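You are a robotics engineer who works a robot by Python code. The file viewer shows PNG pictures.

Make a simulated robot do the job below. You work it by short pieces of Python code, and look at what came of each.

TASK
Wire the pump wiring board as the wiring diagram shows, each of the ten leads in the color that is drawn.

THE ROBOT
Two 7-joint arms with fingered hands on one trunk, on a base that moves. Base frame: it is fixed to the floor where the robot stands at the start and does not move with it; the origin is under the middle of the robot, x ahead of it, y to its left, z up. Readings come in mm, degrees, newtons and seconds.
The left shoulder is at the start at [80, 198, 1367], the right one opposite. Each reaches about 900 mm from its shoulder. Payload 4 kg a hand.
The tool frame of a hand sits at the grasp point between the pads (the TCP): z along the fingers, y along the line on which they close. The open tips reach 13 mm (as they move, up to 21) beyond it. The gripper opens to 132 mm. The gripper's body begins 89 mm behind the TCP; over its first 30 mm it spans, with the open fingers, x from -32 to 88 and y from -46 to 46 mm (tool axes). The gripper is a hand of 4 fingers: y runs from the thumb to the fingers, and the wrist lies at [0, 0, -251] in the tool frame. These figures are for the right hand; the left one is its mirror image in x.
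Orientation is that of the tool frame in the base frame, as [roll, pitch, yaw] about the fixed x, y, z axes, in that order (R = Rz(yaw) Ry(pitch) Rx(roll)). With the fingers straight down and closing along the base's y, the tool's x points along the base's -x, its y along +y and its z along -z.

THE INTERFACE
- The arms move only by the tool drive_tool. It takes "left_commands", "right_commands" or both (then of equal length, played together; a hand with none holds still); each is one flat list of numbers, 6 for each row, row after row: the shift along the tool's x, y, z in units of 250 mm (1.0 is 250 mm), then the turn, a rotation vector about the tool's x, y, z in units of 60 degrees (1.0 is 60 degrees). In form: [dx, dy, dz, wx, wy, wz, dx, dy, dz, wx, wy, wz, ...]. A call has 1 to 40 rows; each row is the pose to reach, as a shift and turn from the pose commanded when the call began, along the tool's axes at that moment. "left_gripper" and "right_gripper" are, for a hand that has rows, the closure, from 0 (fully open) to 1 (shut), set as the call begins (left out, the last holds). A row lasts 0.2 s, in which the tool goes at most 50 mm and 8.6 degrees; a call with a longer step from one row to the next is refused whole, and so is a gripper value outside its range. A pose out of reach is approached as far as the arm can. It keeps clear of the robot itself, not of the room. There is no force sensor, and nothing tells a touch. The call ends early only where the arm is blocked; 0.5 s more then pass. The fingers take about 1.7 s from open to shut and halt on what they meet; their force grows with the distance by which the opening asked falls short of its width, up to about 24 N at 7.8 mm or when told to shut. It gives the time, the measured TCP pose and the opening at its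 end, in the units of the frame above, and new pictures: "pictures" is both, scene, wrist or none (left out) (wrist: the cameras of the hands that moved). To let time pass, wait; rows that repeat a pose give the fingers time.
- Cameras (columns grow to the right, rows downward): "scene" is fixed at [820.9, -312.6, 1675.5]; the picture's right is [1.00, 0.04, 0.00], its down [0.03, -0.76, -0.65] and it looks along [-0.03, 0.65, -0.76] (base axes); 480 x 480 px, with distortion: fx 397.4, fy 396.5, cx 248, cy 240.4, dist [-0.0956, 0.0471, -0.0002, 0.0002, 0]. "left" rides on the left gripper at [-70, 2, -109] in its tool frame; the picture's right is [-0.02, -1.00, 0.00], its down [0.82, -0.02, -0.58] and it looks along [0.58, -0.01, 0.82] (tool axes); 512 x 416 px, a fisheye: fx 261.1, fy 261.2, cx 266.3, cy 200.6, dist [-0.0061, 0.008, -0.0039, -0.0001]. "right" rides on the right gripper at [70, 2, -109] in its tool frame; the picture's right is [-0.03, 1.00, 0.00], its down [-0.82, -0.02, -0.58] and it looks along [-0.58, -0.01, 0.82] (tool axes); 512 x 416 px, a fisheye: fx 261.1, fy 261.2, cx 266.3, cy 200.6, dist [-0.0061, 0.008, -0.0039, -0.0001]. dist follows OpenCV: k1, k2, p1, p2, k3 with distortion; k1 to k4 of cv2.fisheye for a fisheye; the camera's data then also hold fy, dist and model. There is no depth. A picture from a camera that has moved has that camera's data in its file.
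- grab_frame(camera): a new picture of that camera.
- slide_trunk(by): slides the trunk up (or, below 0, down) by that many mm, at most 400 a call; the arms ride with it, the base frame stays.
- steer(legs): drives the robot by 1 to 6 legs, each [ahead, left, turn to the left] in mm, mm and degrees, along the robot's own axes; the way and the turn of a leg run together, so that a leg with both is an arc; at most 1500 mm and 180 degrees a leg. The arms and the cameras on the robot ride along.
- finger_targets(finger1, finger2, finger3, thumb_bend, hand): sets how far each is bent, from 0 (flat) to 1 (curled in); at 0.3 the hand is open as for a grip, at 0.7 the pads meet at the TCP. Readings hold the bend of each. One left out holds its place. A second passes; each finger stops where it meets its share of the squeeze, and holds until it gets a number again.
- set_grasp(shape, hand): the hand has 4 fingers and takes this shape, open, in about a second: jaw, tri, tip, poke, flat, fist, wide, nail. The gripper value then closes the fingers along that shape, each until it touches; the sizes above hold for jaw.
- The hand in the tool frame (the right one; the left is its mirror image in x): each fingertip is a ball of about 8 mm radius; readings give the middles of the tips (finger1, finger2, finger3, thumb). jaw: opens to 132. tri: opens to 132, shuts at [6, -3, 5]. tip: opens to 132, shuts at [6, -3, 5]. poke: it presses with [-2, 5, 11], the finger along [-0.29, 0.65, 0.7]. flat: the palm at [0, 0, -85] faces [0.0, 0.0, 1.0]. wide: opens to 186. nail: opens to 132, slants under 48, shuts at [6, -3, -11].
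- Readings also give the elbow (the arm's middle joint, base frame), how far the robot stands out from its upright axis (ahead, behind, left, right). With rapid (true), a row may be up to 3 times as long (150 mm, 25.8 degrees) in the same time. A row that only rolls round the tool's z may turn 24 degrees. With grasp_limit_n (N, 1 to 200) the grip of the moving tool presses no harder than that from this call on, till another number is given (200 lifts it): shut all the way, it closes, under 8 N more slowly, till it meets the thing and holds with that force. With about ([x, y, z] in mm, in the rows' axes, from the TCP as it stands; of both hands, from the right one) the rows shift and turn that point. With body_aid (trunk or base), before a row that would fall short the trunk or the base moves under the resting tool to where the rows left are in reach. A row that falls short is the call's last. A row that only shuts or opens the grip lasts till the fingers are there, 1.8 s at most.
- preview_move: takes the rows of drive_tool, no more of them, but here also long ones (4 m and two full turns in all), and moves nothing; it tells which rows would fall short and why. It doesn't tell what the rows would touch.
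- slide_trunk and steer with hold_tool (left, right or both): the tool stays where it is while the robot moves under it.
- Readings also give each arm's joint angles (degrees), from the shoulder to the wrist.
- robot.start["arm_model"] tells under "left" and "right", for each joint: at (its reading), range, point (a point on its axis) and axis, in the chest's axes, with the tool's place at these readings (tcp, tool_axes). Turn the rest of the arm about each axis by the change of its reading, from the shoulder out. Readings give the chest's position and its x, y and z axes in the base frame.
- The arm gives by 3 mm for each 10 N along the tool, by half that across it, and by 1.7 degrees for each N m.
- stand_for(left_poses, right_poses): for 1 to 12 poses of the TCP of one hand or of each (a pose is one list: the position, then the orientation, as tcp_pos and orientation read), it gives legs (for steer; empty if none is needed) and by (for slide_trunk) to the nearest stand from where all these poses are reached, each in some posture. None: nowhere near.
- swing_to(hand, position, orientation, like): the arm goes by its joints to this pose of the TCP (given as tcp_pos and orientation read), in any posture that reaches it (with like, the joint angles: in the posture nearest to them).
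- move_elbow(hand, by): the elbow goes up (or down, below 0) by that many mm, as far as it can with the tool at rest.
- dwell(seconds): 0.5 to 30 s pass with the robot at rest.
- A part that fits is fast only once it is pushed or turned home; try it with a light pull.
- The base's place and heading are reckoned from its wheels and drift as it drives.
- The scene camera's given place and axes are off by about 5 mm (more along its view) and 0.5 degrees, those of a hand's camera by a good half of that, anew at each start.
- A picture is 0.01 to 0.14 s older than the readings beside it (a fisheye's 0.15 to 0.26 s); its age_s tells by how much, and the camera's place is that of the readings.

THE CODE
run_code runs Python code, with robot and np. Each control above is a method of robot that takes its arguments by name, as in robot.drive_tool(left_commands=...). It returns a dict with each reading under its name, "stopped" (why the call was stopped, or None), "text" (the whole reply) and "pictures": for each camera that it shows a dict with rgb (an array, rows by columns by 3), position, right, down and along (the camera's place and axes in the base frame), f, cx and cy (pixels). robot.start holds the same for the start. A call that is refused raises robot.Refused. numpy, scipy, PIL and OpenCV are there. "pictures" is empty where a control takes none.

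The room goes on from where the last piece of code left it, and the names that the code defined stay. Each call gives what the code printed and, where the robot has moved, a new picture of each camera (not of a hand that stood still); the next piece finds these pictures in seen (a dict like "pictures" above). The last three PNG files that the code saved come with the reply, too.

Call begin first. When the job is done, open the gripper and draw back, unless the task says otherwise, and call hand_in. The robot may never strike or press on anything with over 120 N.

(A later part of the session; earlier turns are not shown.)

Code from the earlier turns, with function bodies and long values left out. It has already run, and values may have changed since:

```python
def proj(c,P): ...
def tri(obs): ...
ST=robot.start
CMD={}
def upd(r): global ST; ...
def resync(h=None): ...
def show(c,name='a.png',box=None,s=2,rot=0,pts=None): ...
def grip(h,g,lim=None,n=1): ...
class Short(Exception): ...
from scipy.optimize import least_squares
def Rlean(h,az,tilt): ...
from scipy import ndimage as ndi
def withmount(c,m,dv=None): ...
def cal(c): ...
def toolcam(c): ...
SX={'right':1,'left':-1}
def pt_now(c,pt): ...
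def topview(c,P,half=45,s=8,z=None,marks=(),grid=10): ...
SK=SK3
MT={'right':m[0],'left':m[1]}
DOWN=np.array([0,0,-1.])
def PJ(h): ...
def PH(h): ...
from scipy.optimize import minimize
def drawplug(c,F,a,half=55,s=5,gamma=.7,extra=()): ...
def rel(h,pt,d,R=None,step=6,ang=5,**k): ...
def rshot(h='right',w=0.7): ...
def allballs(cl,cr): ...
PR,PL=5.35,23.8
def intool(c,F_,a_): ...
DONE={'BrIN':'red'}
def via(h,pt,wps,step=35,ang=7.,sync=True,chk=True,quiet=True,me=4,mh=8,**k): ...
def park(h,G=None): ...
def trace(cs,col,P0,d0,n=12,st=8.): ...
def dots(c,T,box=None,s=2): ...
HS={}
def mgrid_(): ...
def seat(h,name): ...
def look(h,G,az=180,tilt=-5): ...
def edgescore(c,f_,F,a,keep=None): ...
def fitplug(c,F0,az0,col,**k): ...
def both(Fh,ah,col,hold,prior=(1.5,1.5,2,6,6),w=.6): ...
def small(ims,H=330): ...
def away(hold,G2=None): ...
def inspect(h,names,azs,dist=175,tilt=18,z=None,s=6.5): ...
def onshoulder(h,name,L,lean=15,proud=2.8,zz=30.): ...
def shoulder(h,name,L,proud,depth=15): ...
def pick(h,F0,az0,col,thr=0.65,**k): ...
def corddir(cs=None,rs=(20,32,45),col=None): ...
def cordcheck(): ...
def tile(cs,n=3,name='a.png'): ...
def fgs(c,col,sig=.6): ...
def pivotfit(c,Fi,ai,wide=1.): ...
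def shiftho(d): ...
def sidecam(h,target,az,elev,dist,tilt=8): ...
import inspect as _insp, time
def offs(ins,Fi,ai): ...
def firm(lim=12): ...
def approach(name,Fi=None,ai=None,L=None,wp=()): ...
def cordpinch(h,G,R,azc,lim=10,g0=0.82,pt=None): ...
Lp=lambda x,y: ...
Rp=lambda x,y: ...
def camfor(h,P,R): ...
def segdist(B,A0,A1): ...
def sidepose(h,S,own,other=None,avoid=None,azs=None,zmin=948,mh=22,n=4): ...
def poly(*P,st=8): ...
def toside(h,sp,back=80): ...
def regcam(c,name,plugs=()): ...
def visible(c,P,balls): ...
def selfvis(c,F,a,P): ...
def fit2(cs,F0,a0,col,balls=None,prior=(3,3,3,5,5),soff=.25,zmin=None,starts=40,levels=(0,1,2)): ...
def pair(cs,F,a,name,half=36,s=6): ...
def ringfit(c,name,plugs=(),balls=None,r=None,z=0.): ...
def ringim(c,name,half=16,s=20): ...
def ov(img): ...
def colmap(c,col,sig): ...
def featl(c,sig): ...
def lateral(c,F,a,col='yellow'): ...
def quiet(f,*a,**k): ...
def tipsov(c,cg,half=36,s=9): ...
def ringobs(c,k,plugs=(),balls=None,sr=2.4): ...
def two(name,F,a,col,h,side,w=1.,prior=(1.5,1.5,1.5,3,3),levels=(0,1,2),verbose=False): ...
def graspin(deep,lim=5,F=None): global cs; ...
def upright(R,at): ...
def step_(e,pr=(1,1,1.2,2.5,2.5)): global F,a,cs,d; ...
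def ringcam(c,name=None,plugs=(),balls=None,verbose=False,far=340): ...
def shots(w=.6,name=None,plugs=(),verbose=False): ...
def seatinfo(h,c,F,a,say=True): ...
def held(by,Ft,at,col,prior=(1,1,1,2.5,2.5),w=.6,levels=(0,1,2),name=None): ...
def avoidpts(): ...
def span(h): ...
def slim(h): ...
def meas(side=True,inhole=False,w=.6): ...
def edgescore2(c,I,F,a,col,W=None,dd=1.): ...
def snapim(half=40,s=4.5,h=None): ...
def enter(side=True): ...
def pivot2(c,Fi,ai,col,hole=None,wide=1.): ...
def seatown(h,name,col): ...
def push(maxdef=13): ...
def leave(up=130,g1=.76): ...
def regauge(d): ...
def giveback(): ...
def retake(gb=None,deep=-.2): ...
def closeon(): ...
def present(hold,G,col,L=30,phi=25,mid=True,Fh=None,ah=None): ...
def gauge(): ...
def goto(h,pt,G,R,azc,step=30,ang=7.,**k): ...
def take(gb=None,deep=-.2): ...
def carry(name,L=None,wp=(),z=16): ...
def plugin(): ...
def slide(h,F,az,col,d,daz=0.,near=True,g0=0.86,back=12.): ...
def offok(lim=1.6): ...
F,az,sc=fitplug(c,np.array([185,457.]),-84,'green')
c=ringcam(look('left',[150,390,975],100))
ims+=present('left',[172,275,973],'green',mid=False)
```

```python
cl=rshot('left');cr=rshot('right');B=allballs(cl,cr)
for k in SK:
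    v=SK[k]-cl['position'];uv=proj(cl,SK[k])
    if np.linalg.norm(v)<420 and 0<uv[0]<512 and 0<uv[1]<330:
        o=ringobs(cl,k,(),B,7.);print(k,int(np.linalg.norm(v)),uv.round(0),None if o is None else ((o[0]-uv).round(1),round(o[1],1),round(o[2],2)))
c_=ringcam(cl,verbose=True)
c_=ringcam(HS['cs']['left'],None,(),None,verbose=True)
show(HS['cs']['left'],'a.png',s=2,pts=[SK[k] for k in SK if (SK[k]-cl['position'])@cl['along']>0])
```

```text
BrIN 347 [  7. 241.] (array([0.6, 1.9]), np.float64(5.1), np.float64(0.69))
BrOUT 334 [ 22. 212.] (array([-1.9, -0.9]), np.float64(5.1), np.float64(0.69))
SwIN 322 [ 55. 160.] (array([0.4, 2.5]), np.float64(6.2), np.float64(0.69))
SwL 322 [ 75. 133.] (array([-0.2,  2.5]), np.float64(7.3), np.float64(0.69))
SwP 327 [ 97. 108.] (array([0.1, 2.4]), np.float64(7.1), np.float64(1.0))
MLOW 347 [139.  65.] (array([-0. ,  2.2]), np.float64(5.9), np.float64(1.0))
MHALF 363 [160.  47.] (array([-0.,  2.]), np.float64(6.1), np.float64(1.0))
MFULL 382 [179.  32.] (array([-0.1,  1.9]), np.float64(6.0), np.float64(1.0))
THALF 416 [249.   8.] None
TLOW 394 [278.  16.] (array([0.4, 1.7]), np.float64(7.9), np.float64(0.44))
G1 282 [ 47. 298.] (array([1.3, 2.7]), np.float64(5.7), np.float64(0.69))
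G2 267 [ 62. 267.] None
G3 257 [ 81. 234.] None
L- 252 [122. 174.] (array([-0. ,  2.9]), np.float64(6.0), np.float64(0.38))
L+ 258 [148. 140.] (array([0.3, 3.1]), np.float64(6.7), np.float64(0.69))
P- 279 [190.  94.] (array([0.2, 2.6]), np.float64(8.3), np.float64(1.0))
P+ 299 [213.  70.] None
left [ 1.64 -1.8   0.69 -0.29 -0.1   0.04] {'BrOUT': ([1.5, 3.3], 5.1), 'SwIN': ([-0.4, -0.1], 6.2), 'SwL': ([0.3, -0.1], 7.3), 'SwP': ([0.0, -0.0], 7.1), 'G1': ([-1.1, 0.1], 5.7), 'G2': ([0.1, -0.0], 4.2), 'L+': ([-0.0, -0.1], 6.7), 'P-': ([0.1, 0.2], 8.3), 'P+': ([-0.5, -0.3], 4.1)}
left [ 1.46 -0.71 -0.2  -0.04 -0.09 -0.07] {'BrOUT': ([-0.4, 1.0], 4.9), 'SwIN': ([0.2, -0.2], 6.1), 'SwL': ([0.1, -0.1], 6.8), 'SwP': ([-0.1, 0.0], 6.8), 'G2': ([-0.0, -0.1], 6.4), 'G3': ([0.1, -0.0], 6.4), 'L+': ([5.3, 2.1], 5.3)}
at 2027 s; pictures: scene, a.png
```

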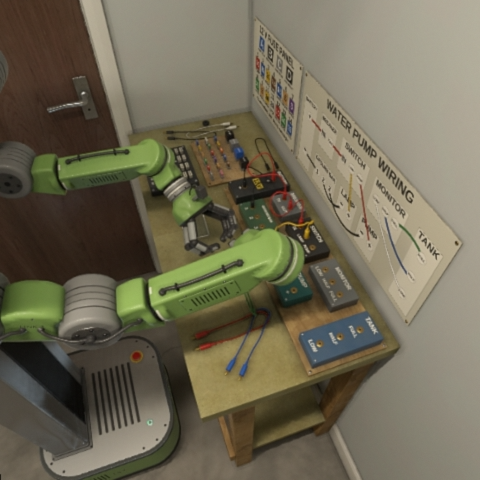

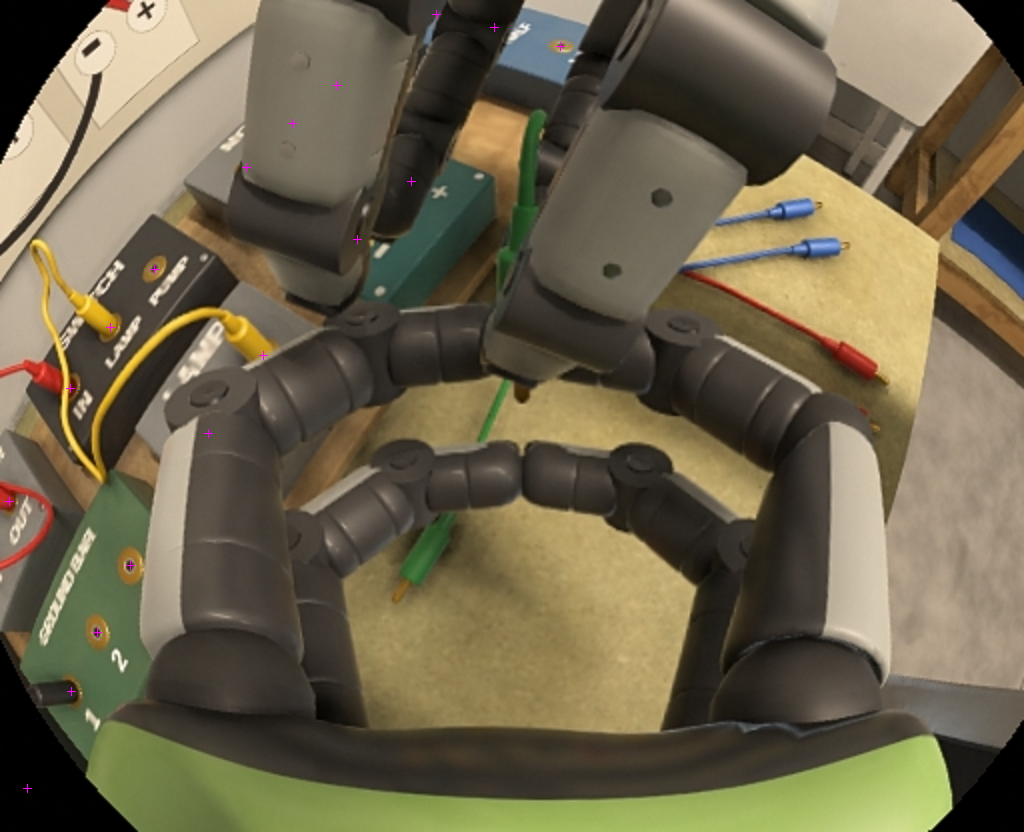

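```python
def ringpts(c,k,plugs=(),balls=None):
    S=SK[k];th=np.radians(np.arange(0,360,8));U=np.c_[np.cos(th),np.sin(th),0*th];P=S+U*7.9;uv=proj(c,P)
    ok=visible(c,P,balls)&(uv[:,0]>3)&(uv[:,0]<508)&(uv[:,1]>3)&(uv[:,1]<325)&(np.hypot(*(uv-[266,200]).T)<278);v=c['position']-P;v/=np.linalg.norm(v,axis=1)[:,None]
    for F_,a_ in list(plugs)+[(SK[j],DOWN) for j in DONE if np.linalg.norm(SK[j]-S)<110]:
        for s_,r_ in((-10,2),(-5,2),(0,PR),(6,PR),(12,PR),(18,PR),(24,PR),(31,3)):
            q=F_-a_*s_-P;t=(q*v).sum(1);ok&=~((np.linalg.norm(q-t[:,None]*v,axis=1)<r_+1.3)&(t>-1)&((F_-a_*s_)[2]>S[2]-1))
    t=proj(c,P+np.cross([0,0,1.],U)*.3)-uv;t/=np.linalg.norm(t,axis=1)[:,None];n=proj(c,P+U*.3)-uv;n=n-t*(n*t).sum(1)[:,None];n/=np.linalg.norm(n,axis=1)[:,None]
    return uv[ok],n[ok],ok.mean()
def ringcam(c,name=None,plugs=(),balls=None,verbose=False,far=430):
    "camera pose from all rings in view; the named socket counts most"
    S=SK[name] if name else c['T'][0];g_=ndi.gaussian_filter(c['rgb'].astype(float),(.6,.6,0));I=g_[...,0]*.75+g_[...,1]*.25-g_[...,2]*.8;c['_I']=I;m=MT[c['hand']]
    if balls is not None: balls=balls.copy();balls[:,3]=np.minimum(balls[:,3],11.5)-1
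    ks=[k for k in SK for v in[SK[k]-c['position']] if np.linalg.norm(v)<far and v@c['along']>.3*np.linalg.norm(v) and -v[2]>.16*np.linalg.norm(v)]
    pts={k:ringpts(c,k,plugs,balls) for k in ks};pts={k:p for k,p in pts.items() if p[2]>.35};g=lambda q:ndi.map_coordinates(I,[q[:,1],q[:,0]],order=1)
    if not pts: print('no rings',c['hand']);c['reg']=(np.zeros(3),0);return c
    uv=np.vstack([p[0] for p in pts.values()]);n=np.vstack([p[1] for p in pts.values()]);sc=np.concatenate([np.full(len(p[0]),261/np.linalg.norm(SK[k]-c['position'])) for k,p in pts.items()])[:,None]
    x0=max([np.array([i,j]) for i in np.arange(-5,5.1,1.) for j in np.arange(-5,5.1,1.)],key=lambda x:np.sqrt(np.clip(g(uv+x*sc-n*1.1)-g(uv+x*sc+n*1.1),0,80)+4).mean()-.004*x@x);obs={}
    for k,(uv,n,fr) in pts.items():
        s_=261/np.linalg.norm(SK[k]-c['position']);f=lambda x:-np.mean(np.sqrt(np.clip(g(uv+x-n*.9)-g(uv+x+n*.9),0,80)+4));px=max(2.2*s_,1.8)
        x=min([x0*s_+[i,j] for i in np.arange(-px,px+.1,.9) for j in np.arange(-px,px+.1,.9)],key=f);r=minimize(f,x,method='Nelder-Mead',options=dict(initial_simplex=np.r_[[x],x+np.eye(2)*.4],xatol=.02,fatol=1e-3))
        if -r.fun>4.: obs[k]=(proj(c,SK[k])+r.x,-r.fun,fr)
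    if not obs: print('no rings',c['hand']);c['reg']=(np.zeros(3),0);return c
    X=np.array([SK[k] for k in obs]);U=np.array([o[0] for o in obs.values()]);W=np.array([o[2]*(.7 if k in DONE and k!=name else 1)/(.12 if k==name else .2 if np.linalg.norm(SK[k]-S)<85 or not name else .5) for k,o in obs.items()])
    f=lambda d:np.r_[((proj(withmount(c,m,d),X)-U)*W[:,None]).ravel(),d[:3]/1.3,d[3:]/.25]
    s=least_squares(f,least_squares(f,np.zeros(6),loss='soft_l1',x_scale=[1,1,1,.2,.2,.2]).x,loss='cauchy',f_scale=2.,x_scale=[1,1,1,.2,.2,.2])
    c2=withmount(c,m,s.x);res=proj(c2,X)-U;c2['reg']=(s.x[:3],int((np.linalg.norm(res,axis=1)<.6).sum()))
    if verbose: print(c['hand'],s.x,{k:r_.round(1).tolist() for k,r_ in zip(obs,res)})
    return c2
old=HS['cs'];Bo=allballs(old['left'],old['right']);new={k:ringcam(cal(old[k]),None,[(HS['Ff'],HS['af'])],Bo,True) for k in old}
for k in old: print(k,old[k]['reg'],new[k]['reg'])
Ff=pt_now(new['left'],HS['Fh']);af=new['left']['T'][1]@HS['ah'];Ft,at=intool(new['right'],Ff,af);ex=np.cross([0,1.,0],at);print('offset by the new registration',(Ft-PJ('right'))@ex/np.linalg.norm(ex))
resync();park('left');c=ringcam(look('right',[175,270,985],200));tile([topview(c,[190,270],100,5)])
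```

```text
left [ 1.88 -1.31 -0.06  0.02 -0.03  0.11] {'BrOUT': [-0.4, 0.8], 'SwIN': [0.3, -0.3], 'SwL': [0.2, -0.2], 'SwP': [0.0, -0.0], 'TLOW': [-0.1, -0.0], 'G2': [-0.1, -0.1], 'G3': [0.0, 0.1]}
right [ 0.56  1.44  0.74 -0.03  0.06  0.03] {'BrOUT': [-0.5, -1.5], 'SwIN': [0.1, 0.2], 'MFULL': [-0.0, -0.0], 'L-': [0.1, 0.0], 'P+': [0.0, 0.0]}
left (array([ 1.62, -0.82, -0.05]), 6) (array([ 1.88, -1.31, -0.06]), 6)
right (array([0.4 , 1.2 , 0.59]), 4) (array([0.56, 1.44, 0.74]), 4)
offset by the new registration 0.14911440076459223
at 2036 s; pictures: scene, right, left, a.png
```

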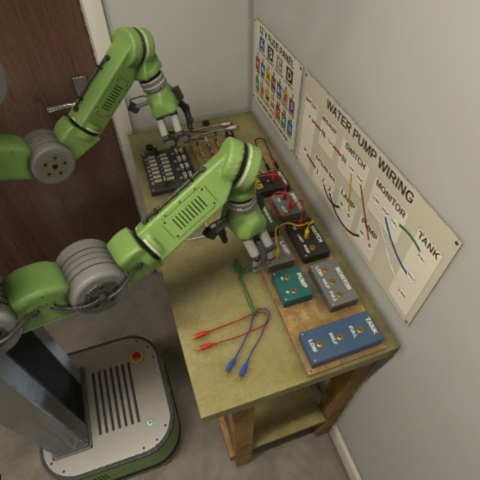

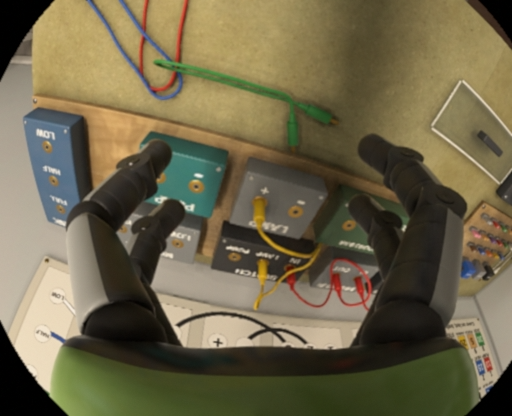

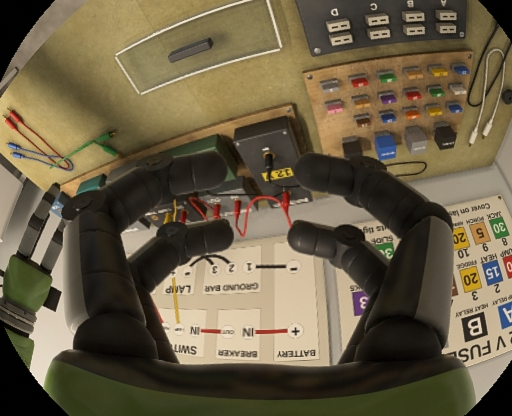

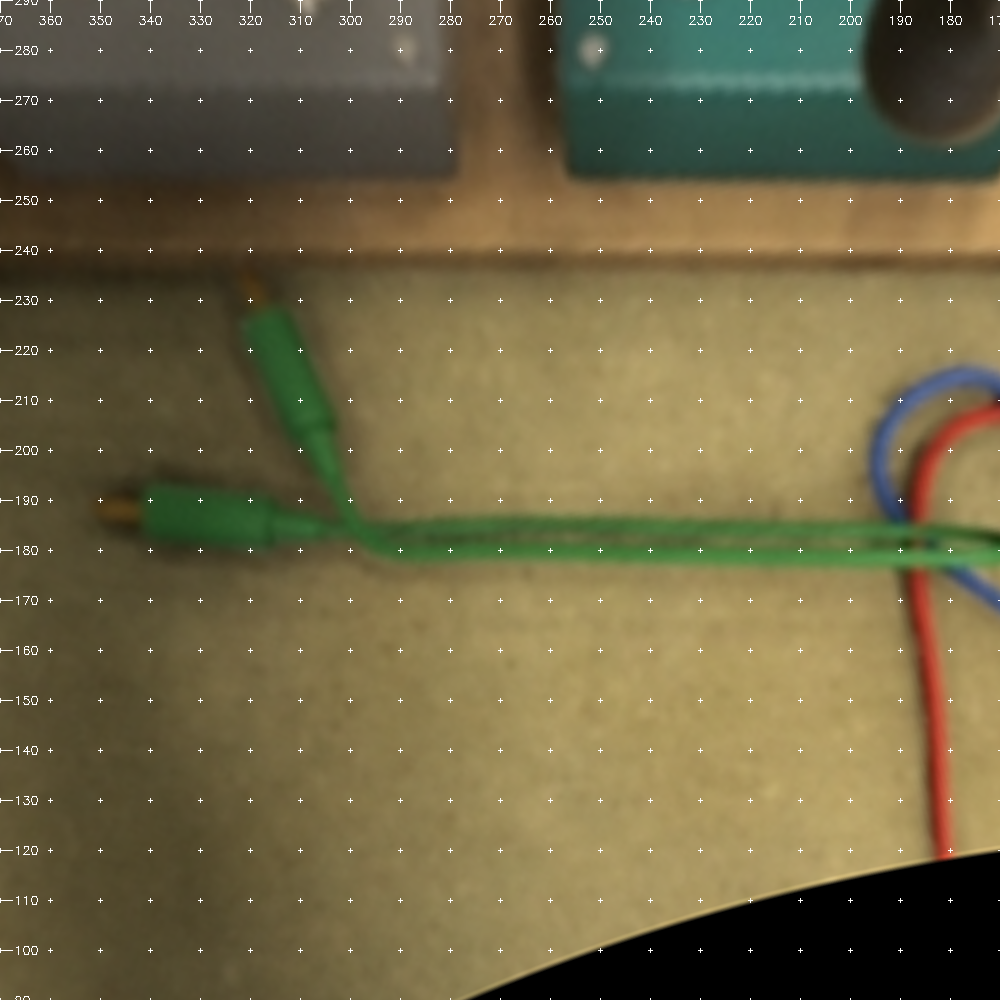

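```python
F,az,sc=fitplug(c,np.array([188.5,341.]),86,'green');print(F,az,sc);park('right')
F1,az1=slide('left',F,az,'green',[[-20,8],[-45,20]],8,back=10)
c=ringcam(look('left',[150,350,975],-95));tile([topview(c,[170,310],90,5)])
```

```text
[187.6  339.43 857.35] 84.61494426576692 0.9103477180438833
cage [-1.09 -0.16 -0.42] [[-17.9, 11.2, 5.7], [17.6, 6.5, 5.1], [18.1, -5.0, 5.8], [-17.7, -10.1, 5.0]]
at 2060 s; pictures: scene, right, left, a.png
```

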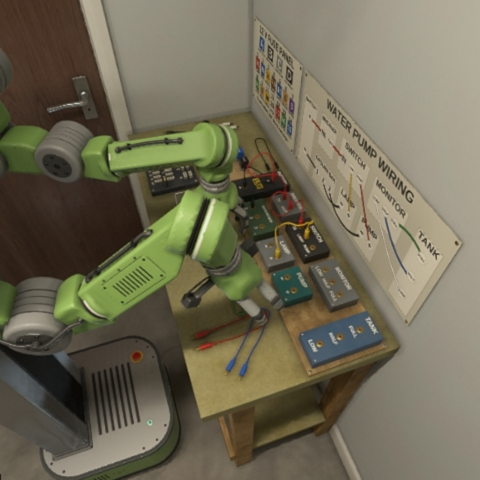

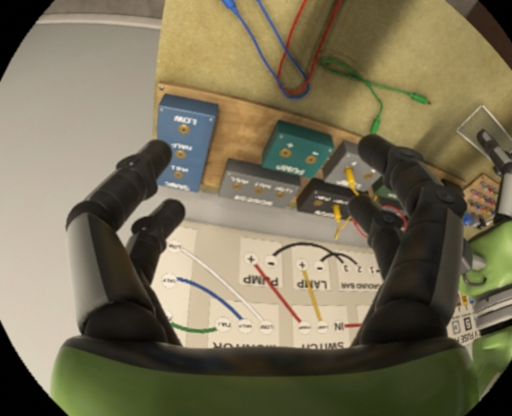

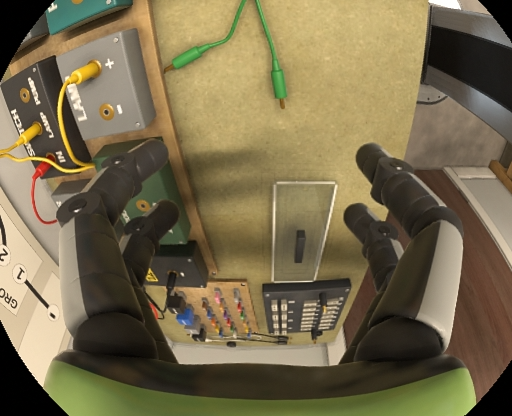

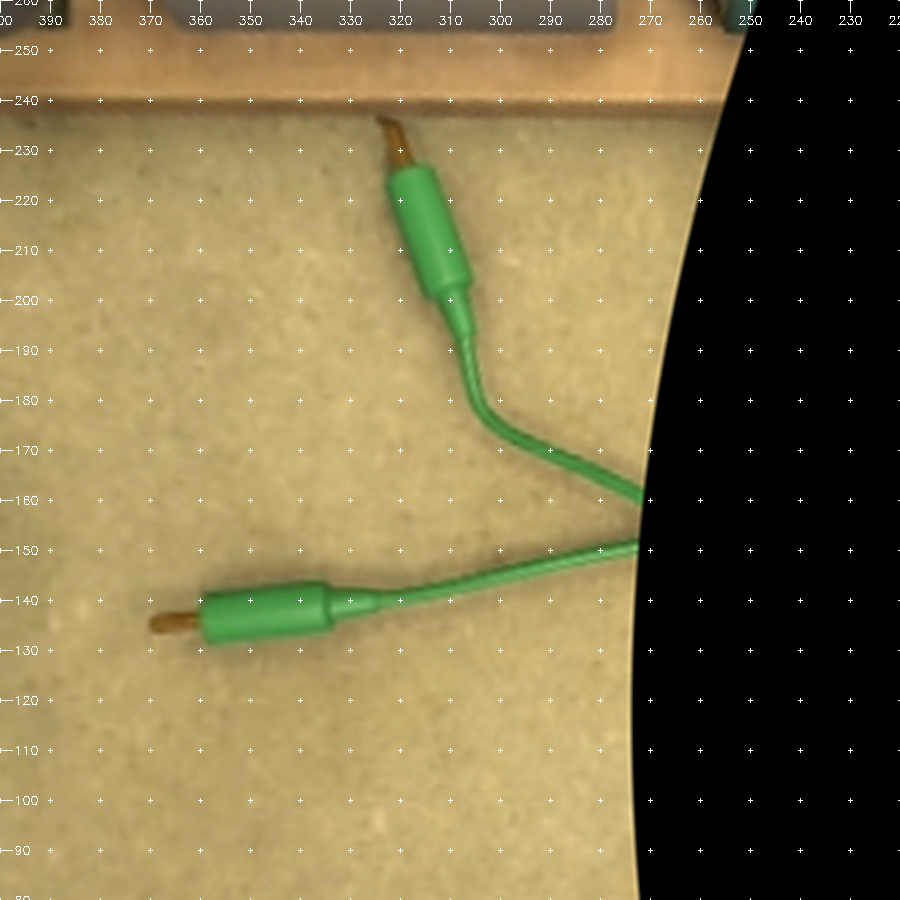

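```python
DEEP={'left':.5,'right':1.2}
def tipc(h): t=np.array(ST[h+'_fingertips']);return (t[0,1]+t[3,1])/2
def squeeze():
    hold,ins,col=HS['hold'],HS['ins'],HS['col'];cs,Ff,af=HS['cs'],HS['Ff'],HS['af'];Ft2,at2=intool(cs[ins],Ff,af);HS.update(Ft2=Ft2,at2=at2);y0=tipc(hold);c0=cs[ins];log=[]
    grip(ins,.9,lim=6);grip(ins,1.0,lim=6);grip(ins,1.0)
    for lim in(6,12,24,24):
        if lim>6: grip(ins,1.0,lim=lim,n=3)
        log.append((lim,round(span(ins),1),round(tipc(hold)-y0,1),round(span(hold),1)))
    print('  squeeze',log);c1=rshot(ins,.5);return [drawplug(toolcam(c1),Ft2*[1,0,1],at2,half=45,s=4)]
def letgo():
    hold,ins,col,af=HS['hold'],HS['ins'],HS['col'],HS['af']
    if span(ins)<17: print('span',span(ins));raise Short()
    grip(hold,0.80,lim=200);s1=span(ins);rel(hold,PH(hold),-CMD[hold][1][:,2]*45+af*12,step=10)
    cs,F,a,sc=held(ins,HS['Ft2']*[1,0,1],HS['at2'],col,(1.5,1.5,1.5,4,4));Fi,ai=seatinfo(ins,cs[ins],F,a);HS.update(Fi=Fi,ai=ai);print(sc,[k['reg'][1] for k in cs.values()],round(s1,1))
    ims=[drawplug(cs[k],F,a,half=45,s=4) for k in(ins,hold)]
    if span(ins)<16: tile(ims);raise Short()
    return ims
exec(_insp.getsource(take).replace("deep=-.2):","deep=None):\n    deep=DEEP[HS['ins']] if deep is None else deep").replace("return [im0]+closeon()","return [im0]+squeeze()"))
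def offs():
    ins=HS['ins'];Ft,at=HS['Fi'],HS['ai'];ex=np.cross([0,1.,0],at)*SX[ins];ex/=np.linalg.norm(ex);return (Ft-PJ(ins))@ex
offok=lambda:abs(offs()-DEEP[HS['ins']])<1.7
ims=pick('left',[136.3,359],96,'green',back=7.)
via('left',PH('left'),[([155,340,960],None)],step=14)
ims+=present('left',[172,285,973],'green',mid=False);tile(small(ims),4);cordcheck()
```

```text
plug [136.   358.47 857.35] 96.1 0.9
above [ 0.32 -0.11  1.12] down [ 0.78 -1.56  0.44]
span 22.6 -> 22.6
held [0.93 0.89] [-9.92 -1.08 -7.24] [ 1.   -0.02  0.05] from front 8.2 span 21.3 [14, 8]
cord [ 0.77  0.38 -0.52] in taker [ 0.65 -0.32  0.69] q 0.63 room 19.7
at 2084 s; pictures: scene, right, left, a.png
```

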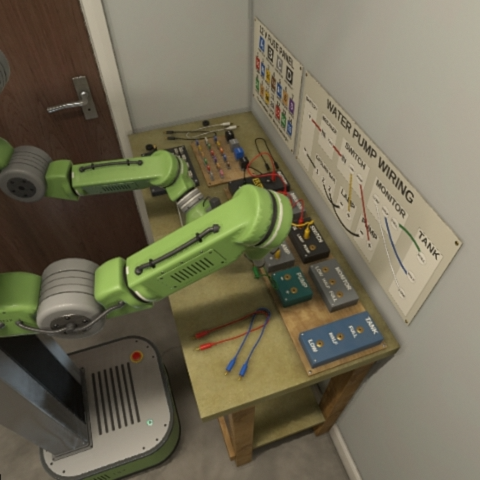

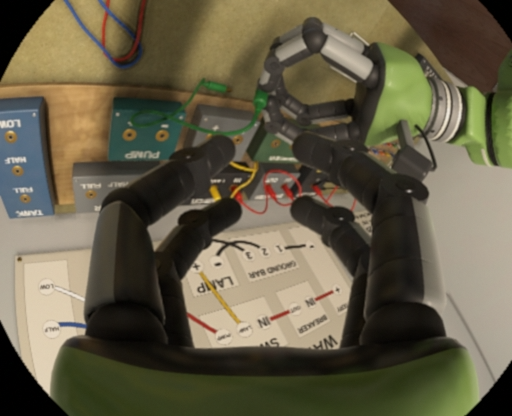

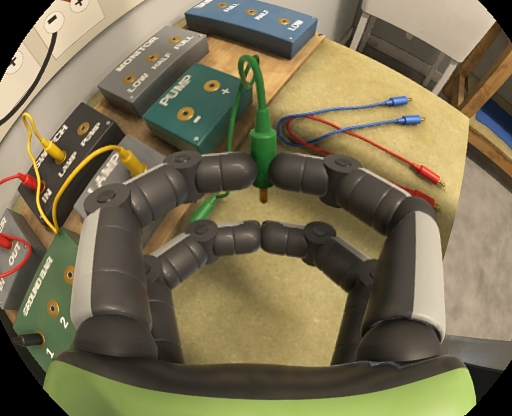

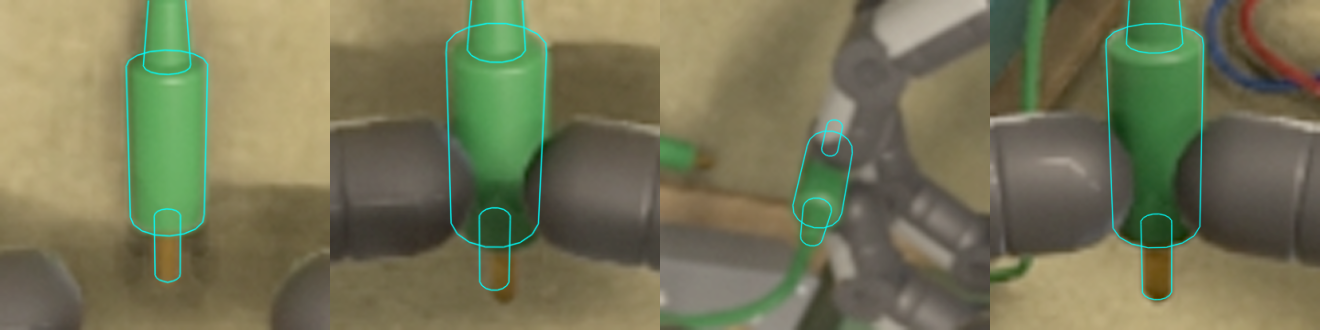

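```python
ims=take();c1=rshot('left',.5);tile(ims+[np.array(show(c1,None,(200,90,320,210),3))],3)
```

```text
near [0.97 0.86] [-9.9 -1.1 -7.2] [11, 5]
  off -1.2 side 1.3 along 1.9 [0.8 0.8] [7, 5]
  off 0.4 side 0.4 along 1.0 [0.93 0.82] [8, 6]
  squeeze [(6, 23.3, np.float64(0.4), 22.2), (12, 22.3, np.float64(1.2), 20.6), (24, 19.4, np.float64(1.2), 20.6), (24, 19.4, np.float64(1.2), 20.6)]
at 2096 s; pictures: scene, right, a.png
```

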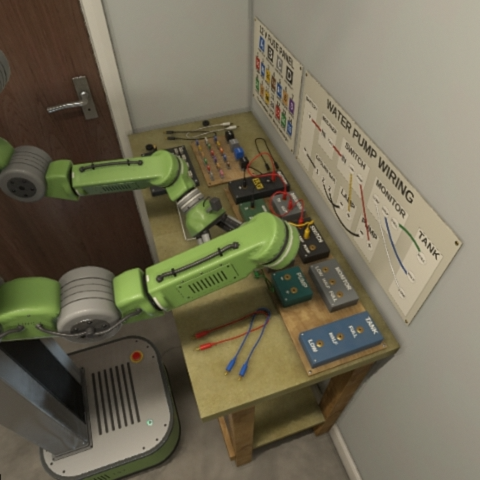

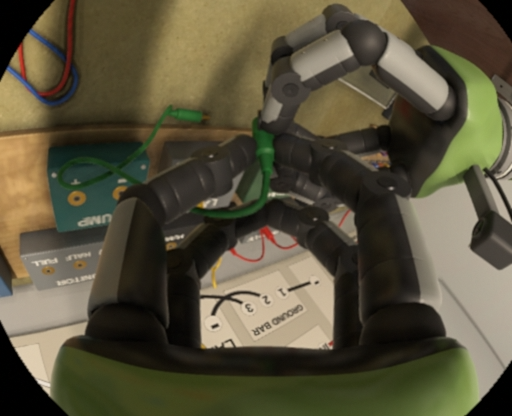

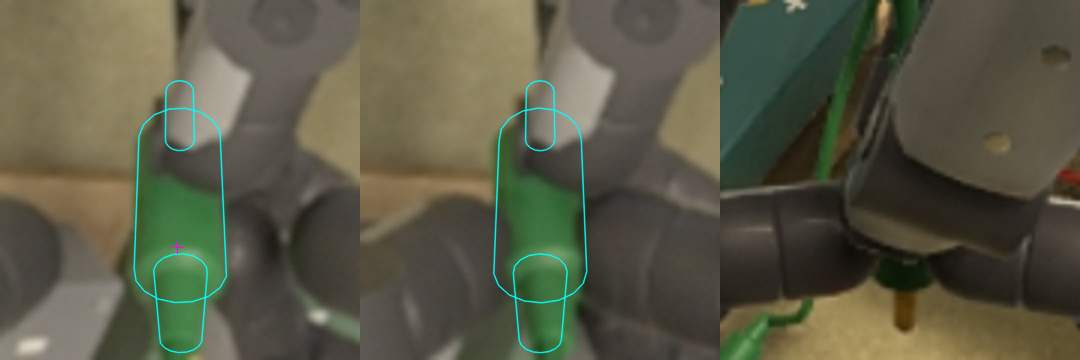

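```python
ims=letgo();tile(ims,2)
```

```text
span 19.4 offset 1.3 from front 18.5 axis [ 0.38 -0.05  0.92]
[0.81 0.74] [11, 5] 19.4
at 2100 s; pictures: scene, left, a.png
```

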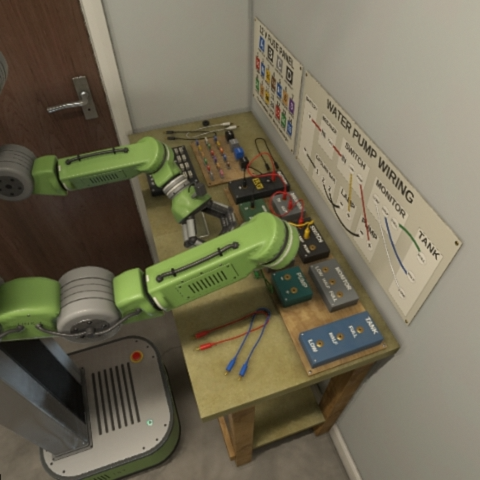

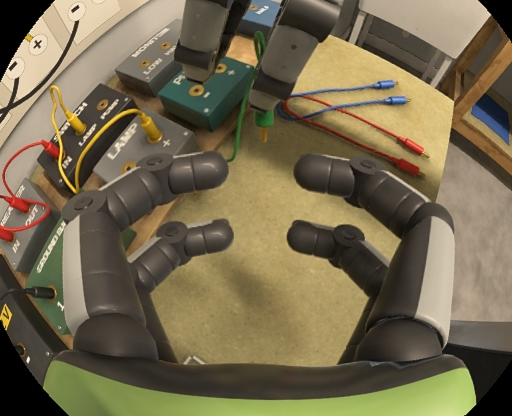

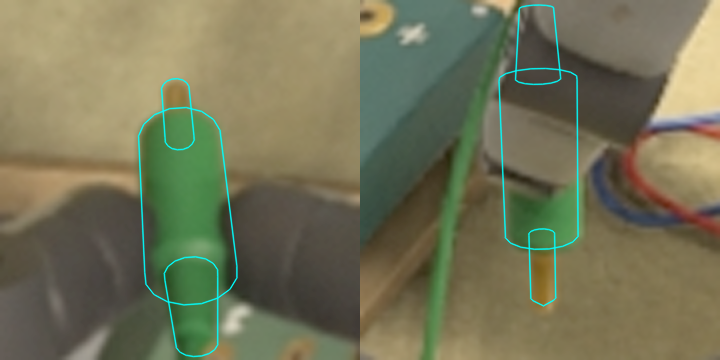

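```python
away('left',np.array([150,480,1030.]));slim('left')
im=carry('MFULL',wp=[[150,220,985],[300,160,990]]);tile([im])
```

```text
tip [-1.2  0.2 15.9]  tilt [1.1 1.6] err [-1.  -1.2 -0.3] fit 0.57 n [9] span 20.3 offset 1.3 from front 18.5 axis [ 0.36 -0.04  0.93]
at 2116 s; pictures: scene, right, left, a.png
```

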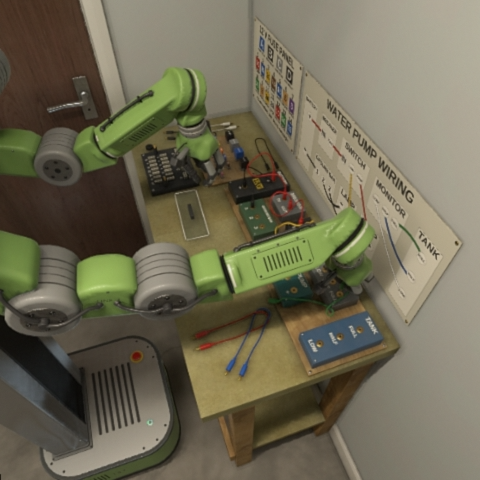

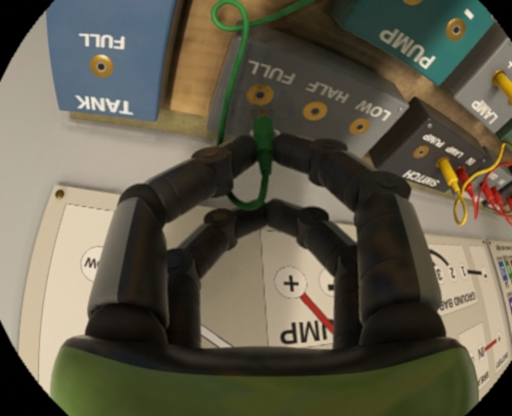

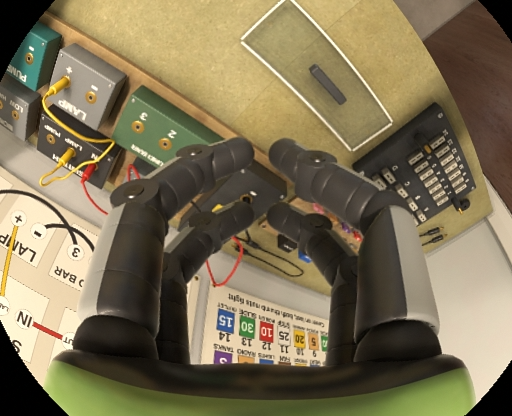

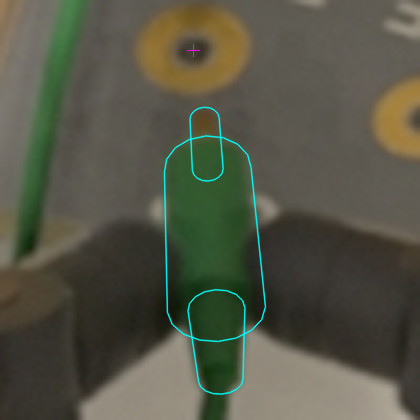

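```python
plugin()
```

```text
tip [-0.9 0.4 16. ] tilt [1.7 2.1] err [-1.1 -1.3 -0.3] 0.56 20.3 1.2 18.5
 tip [ 0.4 -0.4 5.9] tilt [-0.4 -0.3] err [-0.8 -2.2 0.8] 0.59 20.3 1.3 18.5
 tip [ 1.3 -0.5 1.3] tilt [-0. -0.2] err [ 0. -2. 0.6] 0.61 20.3 1.3 18.5
 tip [-0.2 0.4 1.1] tilt [-0.1 -0.2] err [-0.9 -0.2 0.6] 0.64 20.3 1.2 18.5
 tip [-0.2 -0. -0.4] tilt [-0.8 0. ] err [-1.4 -1.4 0.3] 0.63 20.3 1.3 18.6
 tip [-1.1 -0.3 -1.3] tilt [ 0.6 -0.2] err [-1.4 -2.2 0.9] 0.60 20.3 1.2 18.5
 tip [-0.2 -0.2 -1.3] tilt [0.3 0. ] err [-1.8 -2.3 0. ] 0.59 20.3 1.2 18.5
 tip [-0.2 0.1 -1.8] tilt [ 0.4 -0.4] err [-1.6 -1.8 0.7] 0.62 20.3 1.2 18.5
 tip [ 0.2 0.1 -2.5] tilt [-0.1 -0.7] err [-1.7 -0.8 1.9] 0.59 20.3 1.2 18.5
 tip [-0.1 -0.1 -3. ] tilt [ 0.4 -0.3] err [-1.9 -0.9 2.7] 0.63 20.3 1.2 18.5
 tip [-0. -0.1 -5.2] tilt [-1.4 -1.3] err [-0.7 -0.6 2.4] 0.63 18.5 1.3 18.4
 tip [-0.1 -0.1 -5.6] tilt [-0.6 -0.8] err [-1. -0.7 3.9] 0.64 18.5 1.2 18.2
 tip [-0.1 -0.1 -6.1] tilt [-0.1 -0.7] err [-1.2 -0.7 3.7] 0.63 18.5 1.1 18.0
 tip [-0.1 -0.1 -6.9] tilt [-0.8 -1.2] err [-1.7 -0.9 5.6] 0.65 18.5 1.1 18.0
 tip [-0.1 -0.2 -7.3] tilt [-0.8 -1.9] err [-0.1 -0.5 8.5] 0.62 18.5 1.1 18.0
 tip [ -0.2 -0.3 -10.8] tilt [-0.9 -1.1] err [-1.1 -1.3 7. ] 0.64 18.5 1.0 18.0
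 tip [ -0.1 -0.2 -12.2] tilt [-0.5 -0.7] err [ 0.1 -0.7 5.7] 0.59 18.5 1.0 18.4
 tip [ -0.1 -0.2 -12.4] tilt [-0.4 -1. ] err [ 0.1 -0.4 7. ] 0.61 18.5 0.9 18.5
MFULL proud 0.0 tilt [-0.3 0.7] [0.69] 8
at 2142 s; pictures: scene, right, a.png
```

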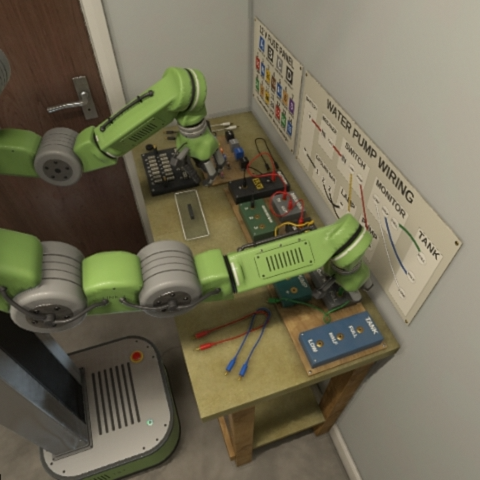

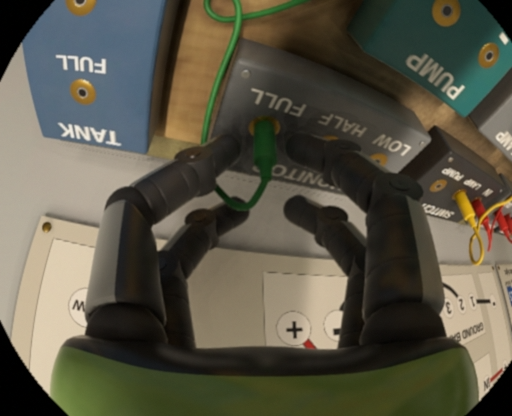

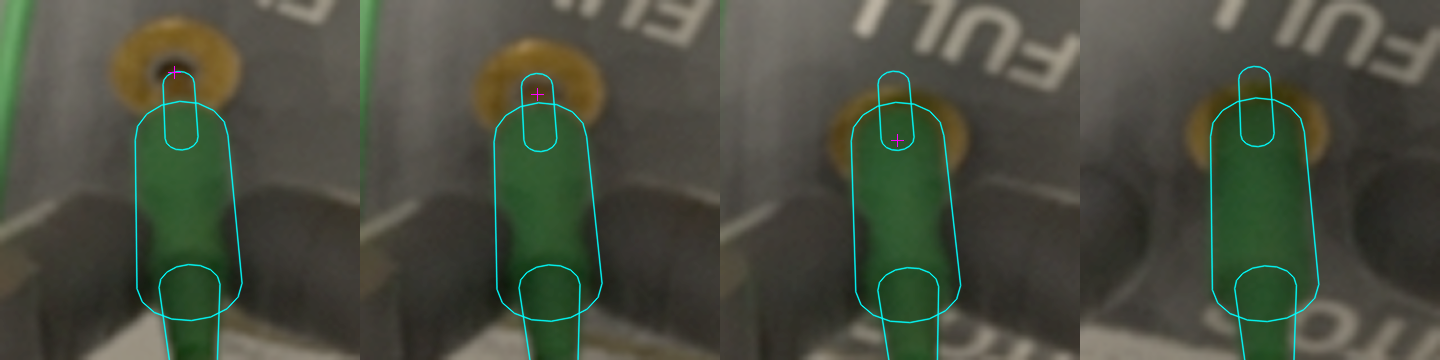

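```python
def leave(up=120,g1=.7):
    ins=HS['ins'];z=CMD[ins][1][:,2];grip(ins,g1,lim=200);rel(ins,PJ(ins),-z*35,step=8);grip(ins,0.55,lim=200);rel(ins,PJ(ins),-z*(up-35),step=10)
leave();c1=ringcam(look('right',[240,160,1000],215));c2=ringcam(look('right',[245,170,1000],140));tile([topview(c1,[260,170],90,4),topview(c2,[260,170],90,4)],2)
```

```text
at 2155 s; pictures: scene, right, a.png
```

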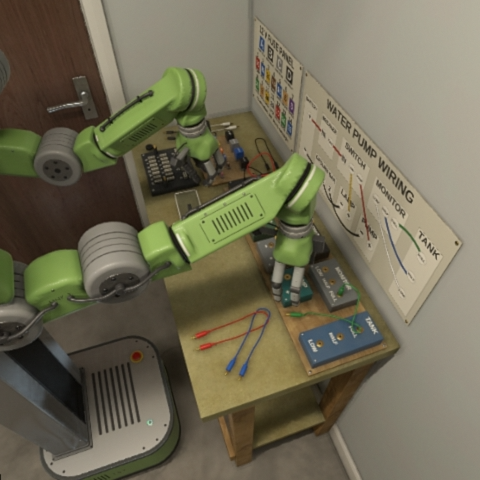

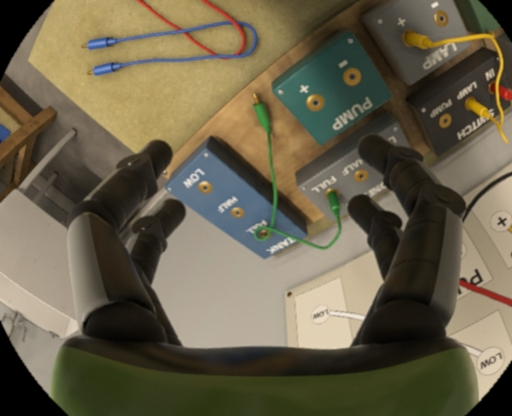

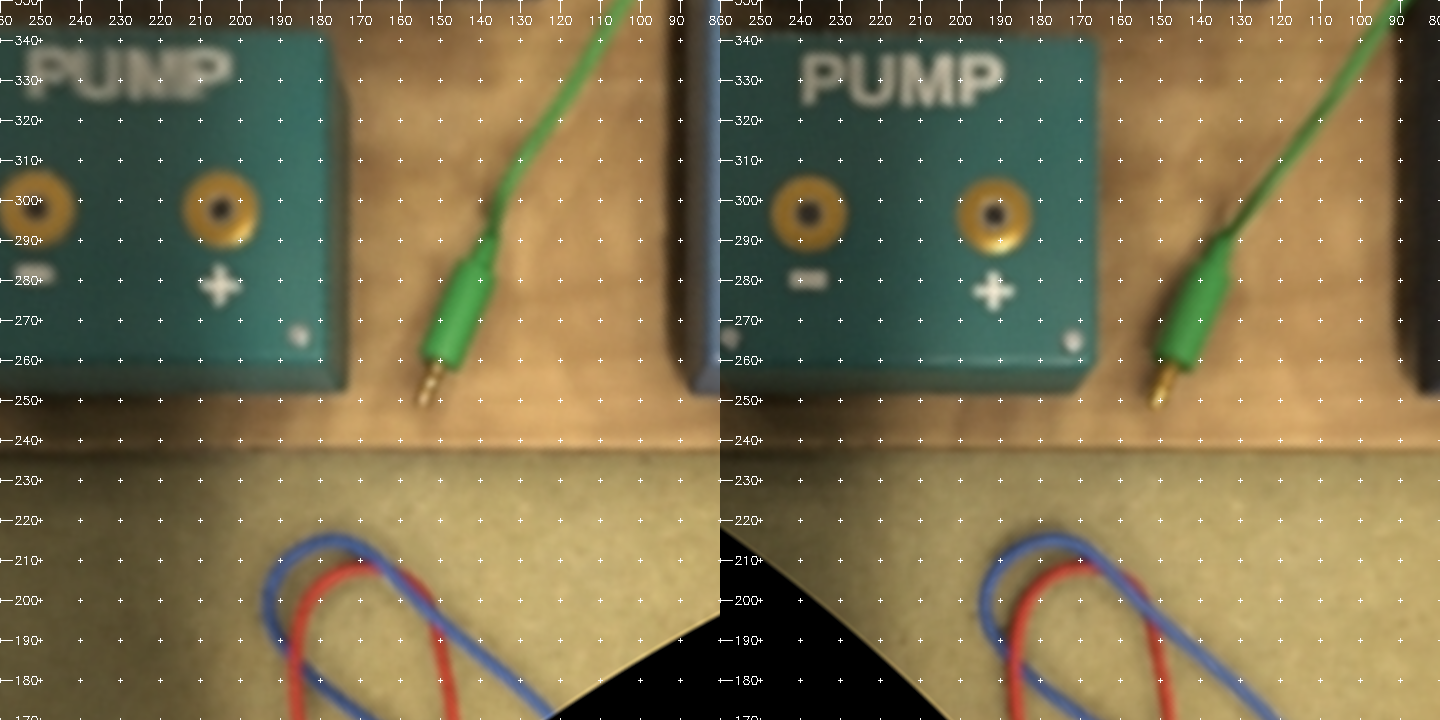

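```python
J,r=tri([(c1,proj(c1,[291,137,857.35])),(c2,proj(c2,[291,133,857.35]))]);print(J,r)
T=trace([c1,c2],'green',J,[1,-.5,.4],n=13,st=8.);print(T.round(0));tile([dots(k,T,s=3) for k in(c1,c2)],2)
```

```text
[286.64 136.55 868.61] [array([-0.1,  0.2]), array([-0.1, -0.2])]
[[287. 137. 869.]
 [290. 134. 875.]
 [293. 132. 883.]
 [297. 128. 888.]
 [303. 124. 892.]
 [309. 120. 893.]
 [316. 115. 893.]
 [323. 111. 892.]
 [329. 106. 892.]
 [336. 102. 891.]
 [342.  97. 891.]
 [349.  92. 890.]
 [353.  86. 893.]
 [359.  81. 895.]]
at 2155 s; pictures: a.png
```

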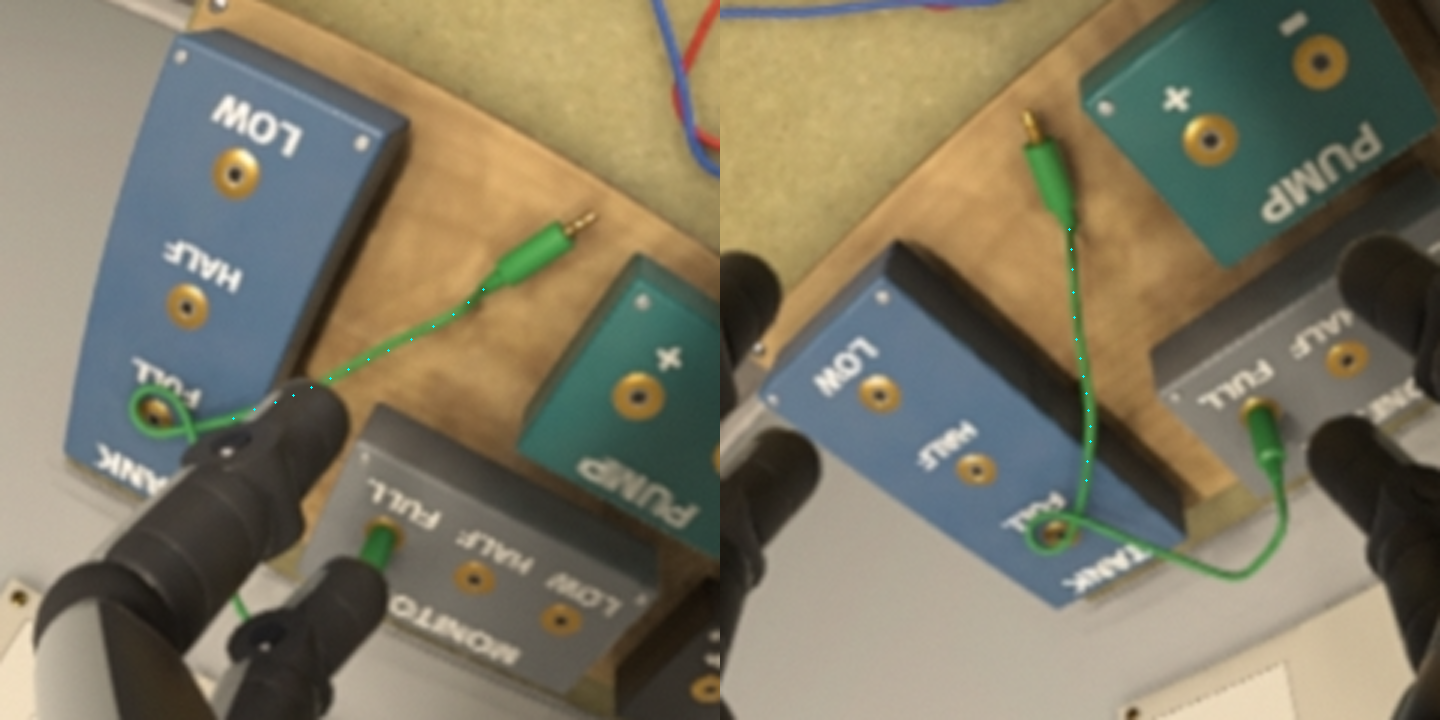

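```python
def cordpinch(h,G,R,azc,lim=10,g0=0.84,pt=None,me=0):
    pt=PJ(h) if pt is None else pt;G=np.array(G,float)
    if ST[h+'_shape']!='jaw': upd(robot.set_grasp(shape='jaw',hand=h))
    grip(h,g0,lim=200);goto(h,pt,G-R[:,2]*55,R,azc);via(h,pt,[(G-R[:,2]*12,R)],step=12,me=me)
    c=ringcam(rshot(h,.5));rel(h,pt,G-pt_now(c,pt),step=5);c=rshot(h,.5)
    grip(h,1.0,lim=lim);grip(h,1.0);return c
pj=PJ('right');c=cordpinch('right',[305,123,891.5],Rlean('right',-35,22),145)
rel('right',pj,[-5,3,70],step=10);via('right',pj,[([165,285,962],Rlean('right',-50,15))],step=14)
c2=ringcam(rshot('right',1.));cl=ringcam(look('left',[150,450,960],110,-30));tile([c,c2,cl],3)
```

```text
at 2176 s; pictures: scene, right, left, a.png
```

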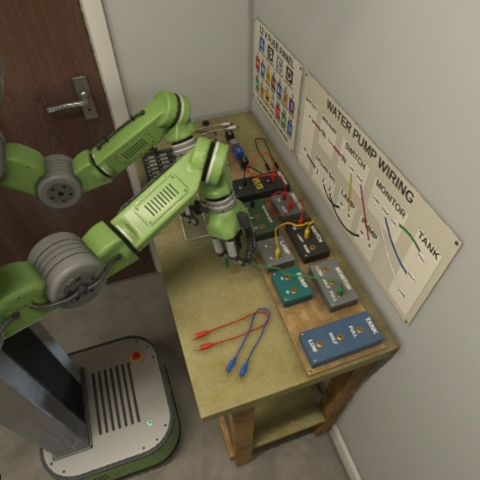

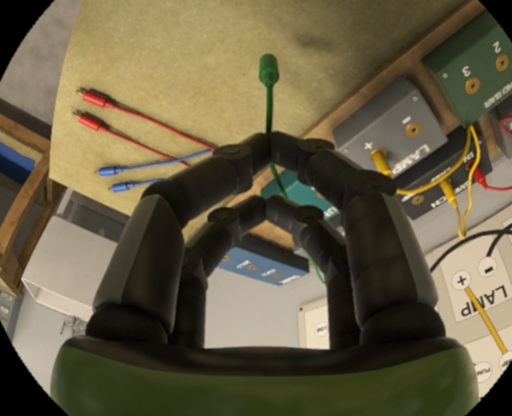

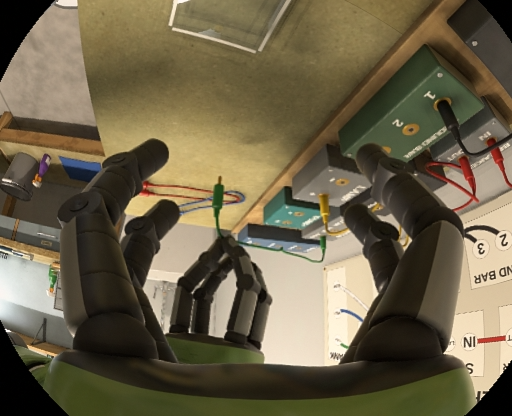

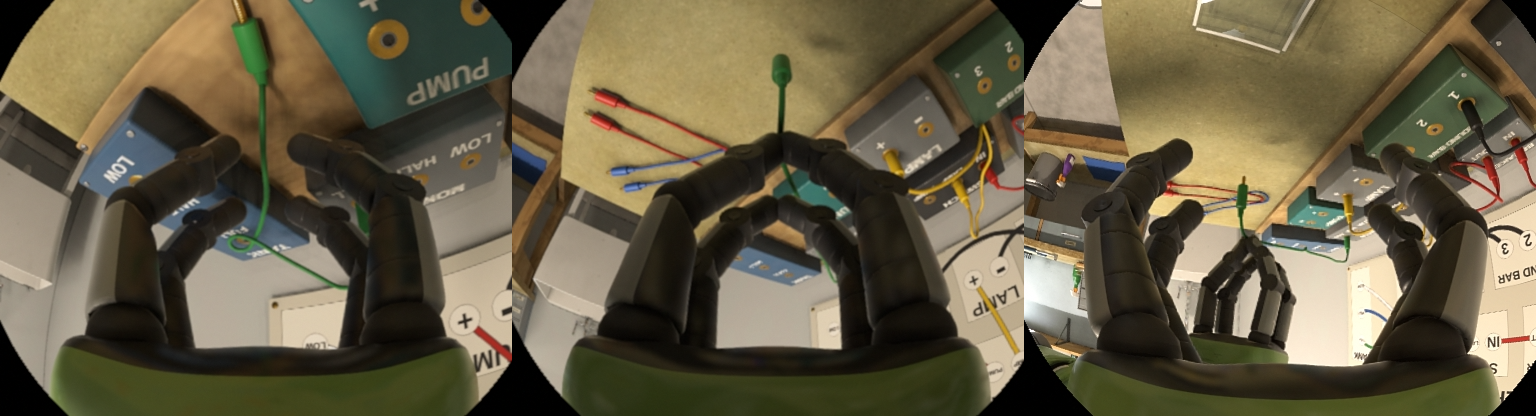

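```python
via('left',PJ('left'),[([150,500,1020],None)],step=25)
via('right',pj,[([165,285,925],None),([172,270,905],None),([180,250,885],None),([186,238,874],None)],step=7,me=0)
grip('right',.75,lim=200);rel('right',pj,[0,0,70],step=12);c=ringcam(look('right',[170,270,980],150));tile([topview(c,[180,270],90,5)])
```

```text
at 2187 s; pictures: scene, right, left, a.png
```

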